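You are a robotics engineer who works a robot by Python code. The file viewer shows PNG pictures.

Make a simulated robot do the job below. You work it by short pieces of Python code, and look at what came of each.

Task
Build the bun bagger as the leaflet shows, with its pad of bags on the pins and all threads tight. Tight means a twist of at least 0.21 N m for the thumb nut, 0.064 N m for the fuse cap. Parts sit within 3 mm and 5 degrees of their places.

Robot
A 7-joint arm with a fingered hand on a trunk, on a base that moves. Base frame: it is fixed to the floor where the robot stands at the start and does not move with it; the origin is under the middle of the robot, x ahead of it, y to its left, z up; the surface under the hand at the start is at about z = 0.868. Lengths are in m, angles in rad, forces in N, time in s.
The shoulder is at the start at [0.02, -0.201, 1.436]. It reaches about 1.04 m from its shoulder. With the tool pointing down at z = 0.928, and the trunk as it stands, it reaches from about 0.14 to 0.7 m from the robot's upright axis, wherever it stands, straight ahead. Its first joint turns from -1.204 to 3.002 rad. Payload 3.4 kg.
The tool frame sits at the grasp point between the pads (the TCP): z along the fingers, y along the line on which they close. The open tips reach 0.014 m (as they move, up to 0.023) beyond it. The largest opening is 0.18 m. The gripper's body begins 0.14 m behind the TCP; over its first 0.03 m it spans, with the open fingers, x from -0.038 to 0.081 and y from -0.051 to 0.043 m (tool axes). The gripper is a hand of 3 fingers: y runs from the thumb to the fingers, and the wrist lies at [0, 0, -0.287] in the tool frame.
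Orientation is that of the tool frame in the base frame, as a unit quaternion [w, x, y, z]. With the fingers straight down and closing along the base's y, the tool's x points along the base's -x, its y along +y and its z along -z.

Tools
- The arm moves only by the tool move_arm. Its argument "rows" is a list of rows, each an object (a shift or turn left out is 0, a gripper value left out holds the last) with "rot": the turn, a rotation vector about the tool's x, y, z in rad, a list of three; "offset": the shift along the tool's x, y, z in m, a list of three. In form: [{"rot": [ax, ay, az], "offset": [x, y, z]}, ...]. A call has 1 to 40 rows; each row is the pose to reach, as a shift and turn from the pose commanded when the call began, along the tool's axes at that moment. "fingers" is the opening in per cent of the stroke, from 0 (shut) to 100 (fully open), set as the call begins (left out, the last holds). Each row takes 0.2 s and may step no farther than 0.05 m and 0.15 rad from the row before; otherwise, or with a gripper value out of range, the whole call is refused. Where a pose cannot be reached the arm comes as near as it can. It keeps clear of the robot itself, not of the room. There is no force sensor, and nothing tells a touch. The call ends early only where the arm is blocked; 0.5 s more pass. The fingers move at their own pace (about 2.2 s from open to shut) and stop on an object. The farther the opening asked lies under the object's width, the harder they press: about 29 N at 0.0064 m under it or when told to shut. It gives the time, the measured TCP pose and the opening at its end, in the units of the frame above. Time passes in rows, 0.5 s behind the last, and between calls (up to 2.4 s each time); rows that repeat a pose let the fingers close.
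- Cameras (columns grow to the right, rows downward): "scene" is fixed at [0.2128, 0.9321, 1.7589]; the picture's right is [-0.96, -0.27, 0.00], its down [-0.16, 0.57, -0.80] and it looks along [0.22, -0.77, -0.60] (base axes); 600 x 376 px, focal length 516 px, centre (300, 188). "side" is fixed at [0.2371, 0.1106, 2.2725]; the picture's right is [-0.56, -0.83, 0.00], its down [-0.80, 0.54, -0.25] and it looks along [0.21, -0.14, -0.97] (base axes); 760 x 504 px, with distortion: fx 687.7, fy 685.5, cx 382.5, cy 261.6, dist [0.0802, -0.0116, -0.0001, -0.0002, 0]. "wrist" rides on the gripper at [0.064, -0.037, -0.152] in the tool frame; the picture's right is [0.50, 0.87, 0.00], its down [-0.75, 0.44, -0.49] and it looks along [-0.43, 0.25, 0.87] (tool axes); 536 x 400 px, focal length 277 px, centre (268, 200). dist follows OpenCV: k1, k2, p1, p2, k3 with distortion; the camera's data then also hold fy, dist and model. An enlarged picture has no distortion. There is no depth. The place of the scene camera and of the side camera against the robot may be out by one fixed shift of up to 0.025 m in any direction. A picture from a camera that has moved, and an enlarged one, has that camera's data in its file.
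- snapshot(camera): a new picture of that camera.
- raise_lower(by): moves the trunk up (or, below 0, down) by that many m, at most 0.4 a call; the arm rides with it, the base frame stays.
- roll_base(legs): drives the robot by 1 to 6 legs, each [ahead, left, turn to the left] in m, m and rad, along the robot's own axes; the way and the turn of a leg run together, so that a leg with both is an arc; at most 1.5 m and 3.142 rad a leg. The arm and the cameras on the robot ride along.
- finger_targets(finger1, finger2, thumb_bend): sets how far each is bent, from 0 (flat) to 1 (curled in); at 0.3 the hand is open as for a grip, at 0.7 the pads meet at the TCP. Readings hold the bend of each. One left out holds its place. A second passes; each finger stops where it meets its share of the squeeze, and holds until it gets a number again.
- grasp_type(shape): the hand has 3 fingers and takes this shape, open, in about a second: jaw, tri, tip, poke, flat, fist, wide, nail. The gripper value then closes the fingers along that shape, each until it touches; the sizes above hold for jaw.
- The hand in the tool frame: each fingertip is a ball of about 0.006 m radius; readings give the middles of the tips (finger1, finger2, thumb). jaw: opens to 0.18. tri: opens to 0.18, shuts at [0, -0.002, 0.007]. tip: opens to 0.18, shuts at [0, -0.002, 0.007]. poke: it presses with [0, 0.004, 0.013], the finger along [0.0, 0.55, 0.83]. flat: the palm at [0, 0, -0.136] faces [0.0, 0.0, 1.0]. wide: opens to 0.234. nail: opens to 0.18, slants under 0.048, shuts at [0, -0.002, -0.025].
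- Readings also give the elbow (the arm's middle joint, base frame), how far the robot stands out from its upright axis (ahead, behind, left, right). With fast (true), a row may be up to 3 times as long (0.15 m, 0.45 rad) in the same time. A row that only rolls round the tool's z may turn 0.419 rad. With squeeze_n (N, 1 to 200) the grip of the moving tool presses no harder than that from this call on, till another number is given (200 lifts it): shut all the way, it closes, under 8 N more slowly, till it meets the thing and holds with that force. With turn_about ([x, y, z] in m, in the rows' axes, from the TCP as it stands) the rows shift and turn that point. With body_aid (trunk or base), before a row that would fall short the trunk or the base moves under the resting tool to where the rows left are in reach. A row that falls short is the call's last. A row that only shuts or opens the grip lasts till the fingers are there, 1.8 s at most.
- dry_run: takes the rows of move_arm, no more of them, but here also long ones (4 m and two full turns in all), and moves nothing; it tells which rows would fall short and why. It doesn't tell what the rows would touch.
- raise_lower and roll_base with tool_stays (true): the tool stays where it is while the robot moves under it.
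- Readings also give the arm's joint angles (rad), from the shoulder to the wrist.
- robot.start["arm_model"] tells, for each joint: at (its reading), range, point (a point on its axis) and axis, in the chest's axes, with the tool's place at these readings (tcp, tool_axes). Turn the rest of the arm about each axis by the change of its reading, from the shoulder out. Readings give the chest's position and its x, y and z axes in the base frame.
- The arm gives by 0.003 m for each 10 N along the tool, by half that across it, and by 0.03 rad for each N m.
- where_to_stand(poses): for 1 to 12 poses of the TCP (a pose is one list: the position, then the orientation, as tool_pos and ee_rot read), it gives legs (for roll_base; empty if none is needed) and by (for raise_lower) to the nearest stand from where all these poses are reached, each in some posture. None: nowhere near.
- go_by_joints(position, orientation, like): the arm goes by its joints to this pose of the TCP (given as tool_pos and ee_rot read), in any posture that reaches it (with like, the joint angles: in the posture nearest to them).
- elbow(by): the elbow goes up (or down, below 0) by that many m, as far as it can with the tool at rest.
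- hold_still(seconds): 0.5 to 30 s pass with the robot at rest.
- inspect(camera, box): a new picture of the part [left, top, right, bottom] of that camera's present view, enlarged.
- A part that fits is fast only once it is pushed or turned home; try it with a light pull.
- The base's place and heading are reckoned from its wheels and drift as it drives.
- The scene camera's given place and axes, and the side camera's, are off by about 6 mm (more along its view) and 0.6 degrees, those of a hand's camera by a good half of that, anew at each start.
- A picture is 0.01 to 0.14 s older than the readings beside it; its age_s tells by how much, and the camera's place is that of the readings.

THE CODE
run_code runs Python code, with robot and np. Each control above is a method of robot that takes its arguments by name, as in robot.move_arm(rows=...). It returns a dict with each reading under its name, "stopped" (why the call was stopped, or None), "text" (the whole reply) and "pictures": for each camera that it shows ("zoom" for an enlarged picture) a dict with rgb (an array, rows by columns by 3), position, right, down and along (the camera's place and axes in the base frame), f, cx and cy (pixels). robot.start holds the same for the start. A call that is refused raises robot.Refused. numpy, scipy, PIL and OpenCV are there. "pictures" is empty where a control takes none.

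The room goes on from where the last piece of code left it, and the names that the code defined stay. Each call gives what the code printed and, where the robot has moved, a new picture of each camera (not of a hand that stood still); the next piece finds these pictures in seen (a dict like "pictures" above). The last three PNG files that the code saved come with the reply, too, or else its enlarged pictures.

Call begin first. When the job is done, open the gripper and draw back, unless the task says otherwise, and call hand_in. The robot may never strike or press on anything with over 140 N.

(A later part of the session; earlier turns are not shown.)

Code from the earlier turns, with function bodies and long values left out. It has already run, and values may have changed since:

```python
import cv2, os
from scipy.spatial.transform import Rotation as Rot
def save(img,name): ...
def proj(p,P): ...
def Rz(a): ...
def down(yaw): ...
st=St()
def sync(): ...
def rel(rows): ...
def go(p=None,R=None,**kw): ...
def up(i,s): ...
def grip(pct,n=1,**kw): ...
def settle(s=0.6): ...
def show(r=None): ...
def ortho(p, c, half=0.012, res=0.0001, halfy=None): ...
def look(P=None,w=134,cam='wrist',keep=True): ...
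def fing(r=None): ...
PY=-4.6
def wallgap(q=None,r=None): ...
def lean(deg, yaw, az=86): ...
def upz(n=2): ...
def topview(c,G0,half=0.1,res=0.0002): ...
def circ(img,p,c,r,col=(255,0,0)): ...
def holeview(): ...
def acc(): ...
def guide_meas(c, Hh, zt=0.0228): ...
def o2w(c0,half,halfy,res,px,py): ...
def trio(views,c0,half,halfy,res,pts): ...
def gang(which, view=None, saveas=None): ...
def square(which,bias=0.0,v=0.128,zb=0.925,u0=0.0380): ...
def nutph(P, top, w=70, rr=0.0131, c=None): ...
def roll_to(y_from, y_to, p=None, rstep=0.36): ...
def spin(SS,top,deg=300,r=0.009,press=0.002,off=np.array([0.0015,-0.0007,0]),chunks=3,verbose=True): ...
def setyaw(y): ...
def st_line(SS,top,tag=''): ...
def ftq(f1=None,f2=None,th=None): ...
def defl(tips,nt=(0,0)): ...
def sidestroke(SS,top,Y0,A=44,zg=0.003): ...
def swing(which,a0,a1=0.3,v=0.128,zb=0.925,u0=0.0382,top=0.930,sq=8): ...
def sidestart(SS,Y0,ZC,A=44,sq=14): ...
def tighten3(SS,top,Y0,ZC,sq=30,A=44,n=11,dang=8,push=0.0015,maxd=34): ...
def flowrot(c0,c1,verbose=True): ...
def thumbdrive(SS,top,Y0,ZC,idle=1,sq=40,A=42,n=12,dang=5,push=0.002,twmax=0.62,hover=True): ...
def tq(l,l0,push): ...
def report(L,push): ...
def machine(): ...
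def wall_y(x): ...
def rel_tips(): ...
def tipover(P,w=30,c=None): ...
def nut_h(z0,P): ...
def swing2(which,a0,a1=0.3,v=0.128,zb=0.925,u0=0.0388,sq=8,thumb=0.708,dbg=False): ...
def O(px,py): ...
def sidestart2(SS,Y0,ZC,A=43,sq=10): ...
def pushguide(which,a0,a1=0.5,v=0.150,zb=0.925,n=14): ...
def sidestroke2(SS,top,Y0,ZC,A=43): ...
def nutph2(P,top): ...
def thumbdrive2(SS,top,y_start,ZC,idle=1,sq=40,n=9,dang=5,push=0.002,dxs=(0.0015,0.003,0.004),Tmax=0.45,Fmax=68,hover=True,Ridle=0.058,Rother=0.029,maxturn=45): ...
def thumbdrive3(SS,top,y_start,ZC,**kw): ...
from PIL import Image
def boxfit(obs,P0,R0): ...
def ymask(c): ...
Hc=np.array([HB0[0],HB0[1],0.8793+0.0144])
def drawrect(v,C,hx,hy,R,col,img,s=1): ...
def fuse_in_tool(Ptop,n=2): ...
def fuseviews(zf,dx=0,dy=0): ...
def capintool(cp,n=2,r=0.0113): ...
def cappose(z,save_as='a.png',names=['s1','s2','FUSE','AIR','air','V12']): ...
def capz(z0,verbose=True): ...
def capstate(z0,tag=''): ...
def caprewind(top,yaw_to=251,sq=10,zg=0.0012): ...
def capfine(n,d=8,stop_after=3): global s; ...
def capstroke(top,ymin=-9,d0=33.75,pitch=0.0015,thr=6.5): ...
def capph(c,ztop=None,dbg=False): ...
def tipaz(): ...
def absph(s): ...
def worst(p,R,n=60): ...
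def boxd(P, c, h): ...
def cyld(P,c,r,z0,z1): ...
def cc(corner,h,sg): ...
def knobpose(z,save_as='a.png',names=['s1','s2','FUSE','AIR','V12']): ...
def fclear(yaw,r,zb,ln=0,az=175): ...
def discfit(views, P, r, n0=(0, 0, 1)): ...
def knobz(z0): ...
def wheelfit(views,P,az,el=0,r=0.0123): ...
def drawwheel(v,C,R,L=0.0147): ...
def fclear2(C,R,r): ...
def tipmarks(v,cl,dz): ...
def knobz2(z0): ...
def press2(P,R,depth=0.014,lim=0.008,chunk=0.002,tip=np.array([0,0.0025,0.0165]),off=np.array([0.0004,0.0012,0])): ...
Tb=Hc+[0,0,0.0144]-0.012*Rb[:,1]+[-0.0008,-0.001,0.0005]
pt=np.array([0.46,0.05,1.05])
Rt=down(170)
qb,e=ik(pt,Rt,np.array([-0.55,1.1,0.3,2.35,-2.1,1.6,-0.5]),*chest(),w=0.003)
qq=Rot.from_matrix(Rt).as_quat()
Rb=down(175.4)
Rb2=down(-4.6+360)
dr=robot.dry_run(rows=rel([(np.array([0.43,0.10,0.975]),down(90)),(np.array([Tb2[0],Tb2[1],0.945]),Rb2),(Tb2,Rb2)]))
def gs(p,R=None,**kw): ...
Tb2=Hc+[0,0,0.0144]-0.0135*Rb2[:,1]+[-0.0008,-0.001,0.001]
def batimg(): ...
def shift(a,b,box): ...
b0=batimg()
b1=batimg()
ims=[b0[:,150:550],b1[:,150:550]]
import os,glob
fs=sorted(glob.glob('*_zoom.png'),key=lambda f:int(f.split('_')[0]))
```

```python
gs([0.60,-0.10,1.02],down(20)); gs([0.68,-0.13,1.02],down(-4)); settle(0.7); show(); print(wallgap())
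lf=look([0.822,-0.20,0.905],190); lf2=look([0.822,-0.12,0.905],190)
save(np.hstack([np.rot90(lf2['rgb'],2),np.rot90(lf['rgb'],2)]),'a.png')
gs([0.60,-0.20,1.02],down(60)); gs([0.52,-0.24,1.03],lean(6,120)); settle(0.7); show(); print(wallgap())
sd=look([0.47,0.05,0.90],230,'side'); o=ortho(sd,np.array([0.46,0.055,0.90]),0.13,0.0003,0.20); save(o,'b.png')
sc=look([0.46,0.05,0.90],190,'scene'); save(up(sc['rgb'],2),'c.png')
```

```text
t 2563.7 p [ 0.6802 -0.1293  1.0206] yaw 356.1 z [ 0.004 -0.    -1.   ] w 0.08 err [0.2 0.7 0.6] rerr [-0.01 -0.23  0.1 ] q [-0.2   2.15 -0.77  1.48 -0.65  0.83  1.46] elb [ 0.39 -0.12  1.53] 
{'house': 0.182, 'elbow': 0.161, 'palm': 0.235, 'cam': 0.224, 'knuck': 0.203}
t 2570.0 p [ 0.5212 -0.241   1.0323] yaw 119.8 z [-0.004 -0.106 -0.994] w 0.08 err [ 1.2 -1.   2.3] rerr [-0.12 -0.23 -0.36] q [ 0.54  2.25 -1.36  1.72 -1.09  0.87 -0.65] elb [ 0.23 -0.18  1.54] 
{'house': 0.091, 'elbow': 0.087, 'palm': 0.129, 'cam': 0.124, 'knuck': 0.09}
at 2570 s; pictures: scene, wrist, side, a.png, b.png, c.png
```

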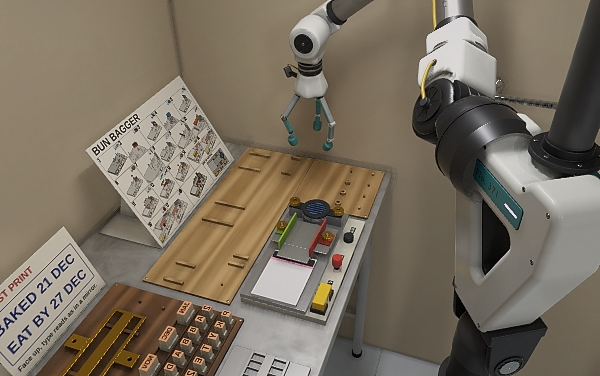

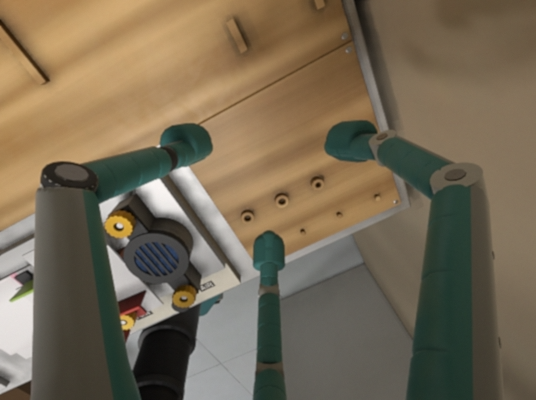

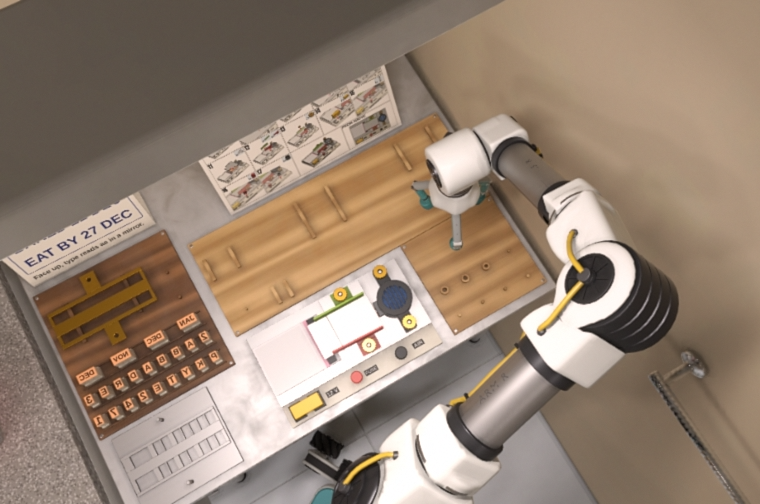

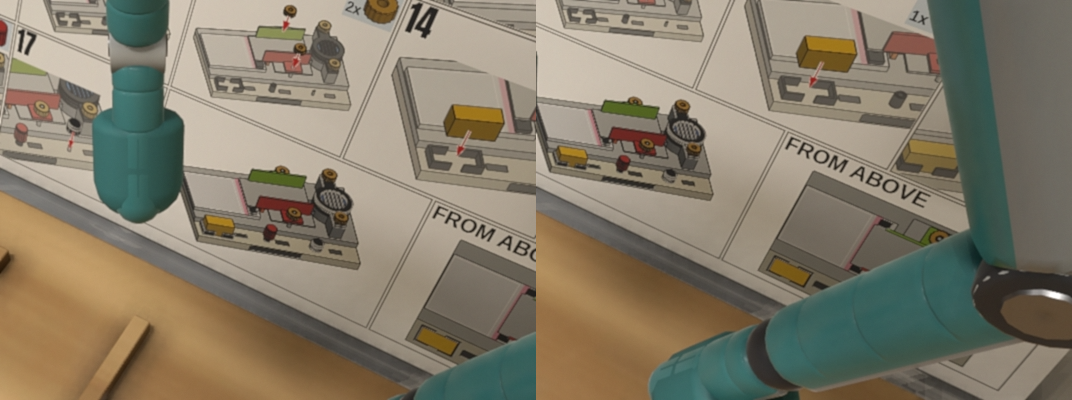

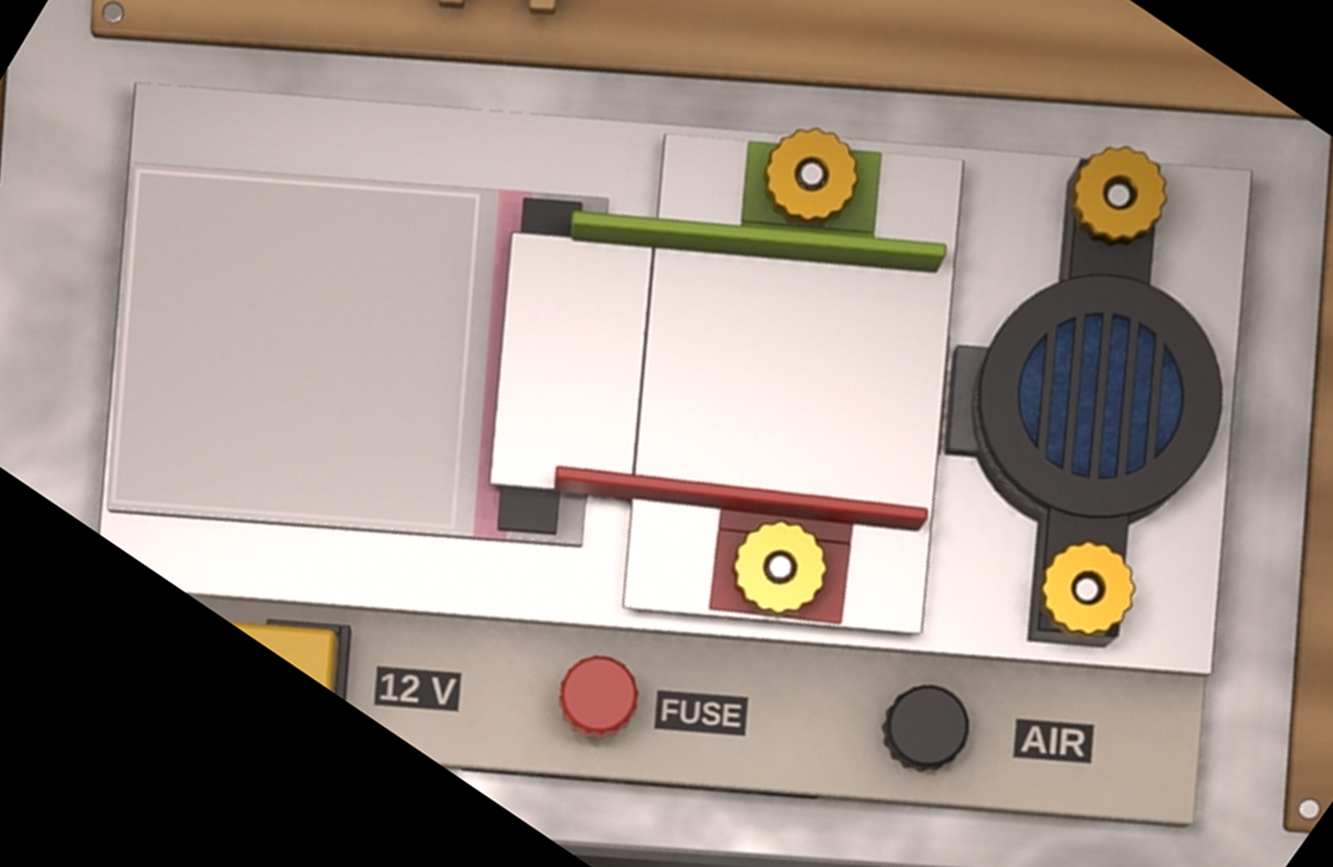

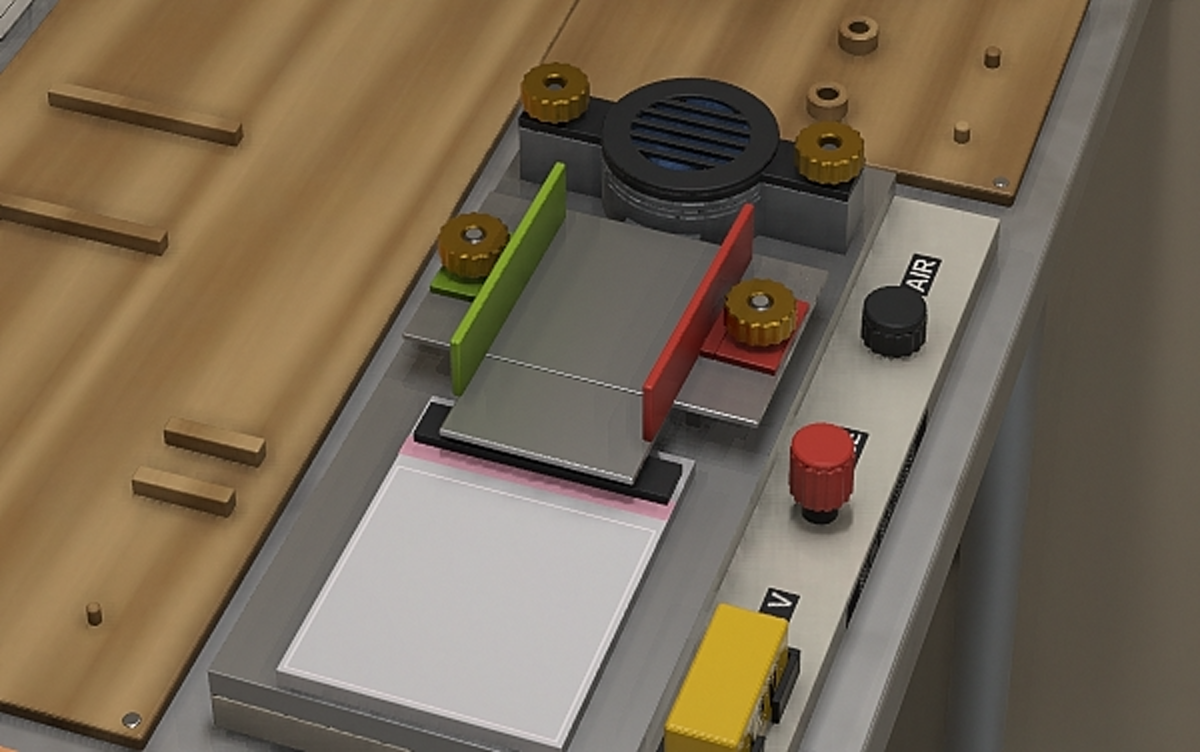

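```python
lf=look([0.815,-0.225,0.895],45,'side'); lf1=look([0.815,-0.225,0.895],50,'scene')
# rectify on the leaflet's plane
O=np.array([0.8009,-0.1826,0.8713]); ev=np.array([0.8328,-0.1854,0.9255])-O; ev/=np.linalg.norm(ev); eu=Rz(PY)@np.array([0,-1,0.]); eu-=ev*(eu@ev); eu/=np.linalg.norm(eu)
U,V=np.meshgrid(np.linspace(-0.005,0.105,1100),np.linspace(0.07,-0.002,720)); P=O+U[...,None]*eu+V[...,None]*ev
uv=proj(lf,P.reshape(-1,3)).astype(np.float32)-0.5
save(cv2.remap(lf['rgb'],uv[:,0].reshape(720,-1),uv[:,1].reshape(720,-1),cv2.INTER_CUBIC),'a.png')
gs([0.53,-0.19,1.06],lean(5,150)); grip(100,3,squeeze_n=200); settle(1.5); show(); print(wallgap())
gang('r'); gang('g'); X,_=knobz2(0.8964); capz(0.9137)
s0=robot.start['pictures']['side']['rgb']; s1=robot.snapshot(camera='side')['pictures']['side']['rgb']
save(np.hstack([s0[150:,:330],s1[150:,:330]]),'b.png')
```

```text
t 2574.9 p [ 0.5306 -0.1901  1.0613] yaw 150.0 z [-0.002 -0.084 -0.996] w 0.1784 err [ 0.6 -0.1  1.3] rerr [ 0.15 -0.24 -0.04] q [ 0.58  2.26 -1.25  1.8  -1.15  0.99 -1.03] elb [ 0.23 -0.18  1.54] 
{'house': 0.136, 'elbow': 0.086, 'palm': 0.177, 'cam': 0.215, 'knuck': 0.135}
guide r angle -1.77  wall centre u -39.0 n 106 v range [ 52. 157.]
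guide g angle -0.25  wall centre u 37.7 n 87 v range [ 52. 157.]
   cmd [ 0.53 -0.19  1.06] top z 0.8963 lat [-0.1 -0. ] s 1.56 up [ 0.5 -1.4  0.9] [97.  97.  95.9]
   scene top z 0.9139 lat 0.1 r 11.37 s 1.66
at 2575 s; pictures: scene, wrist, side, a.png, b.png
```

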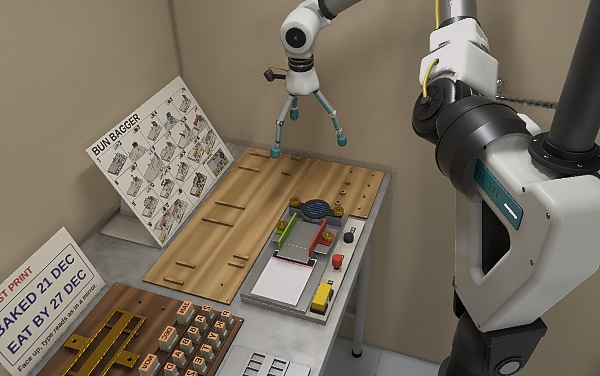

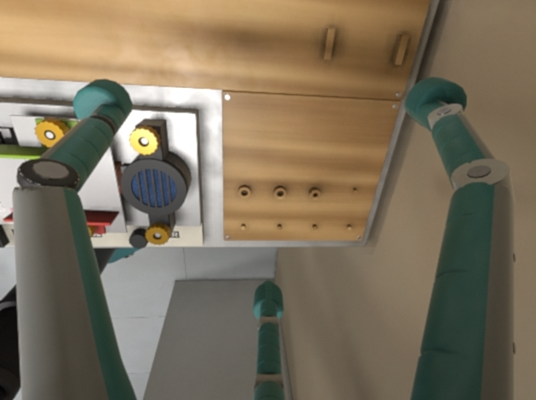

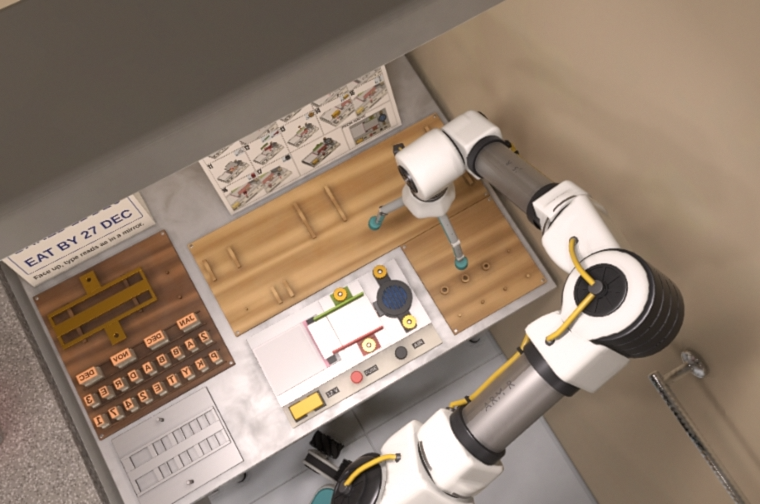

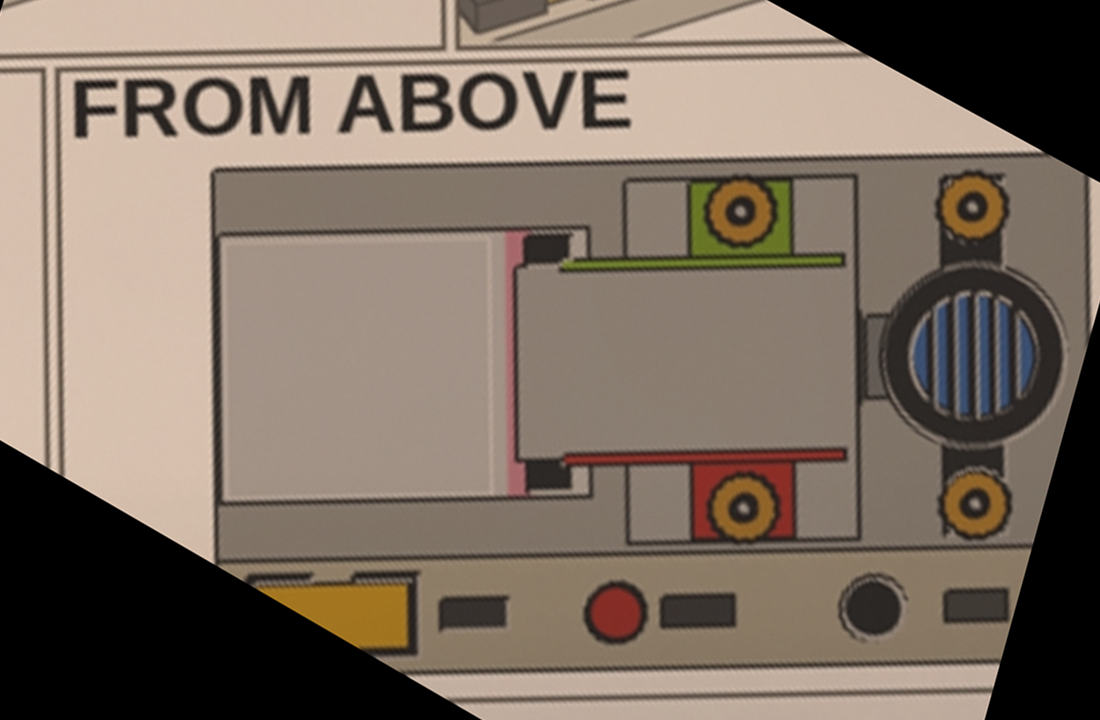

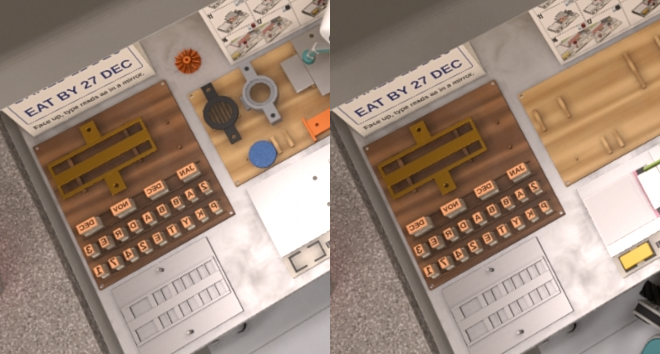

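Request:
hand_in()

```text
Handed in.
```

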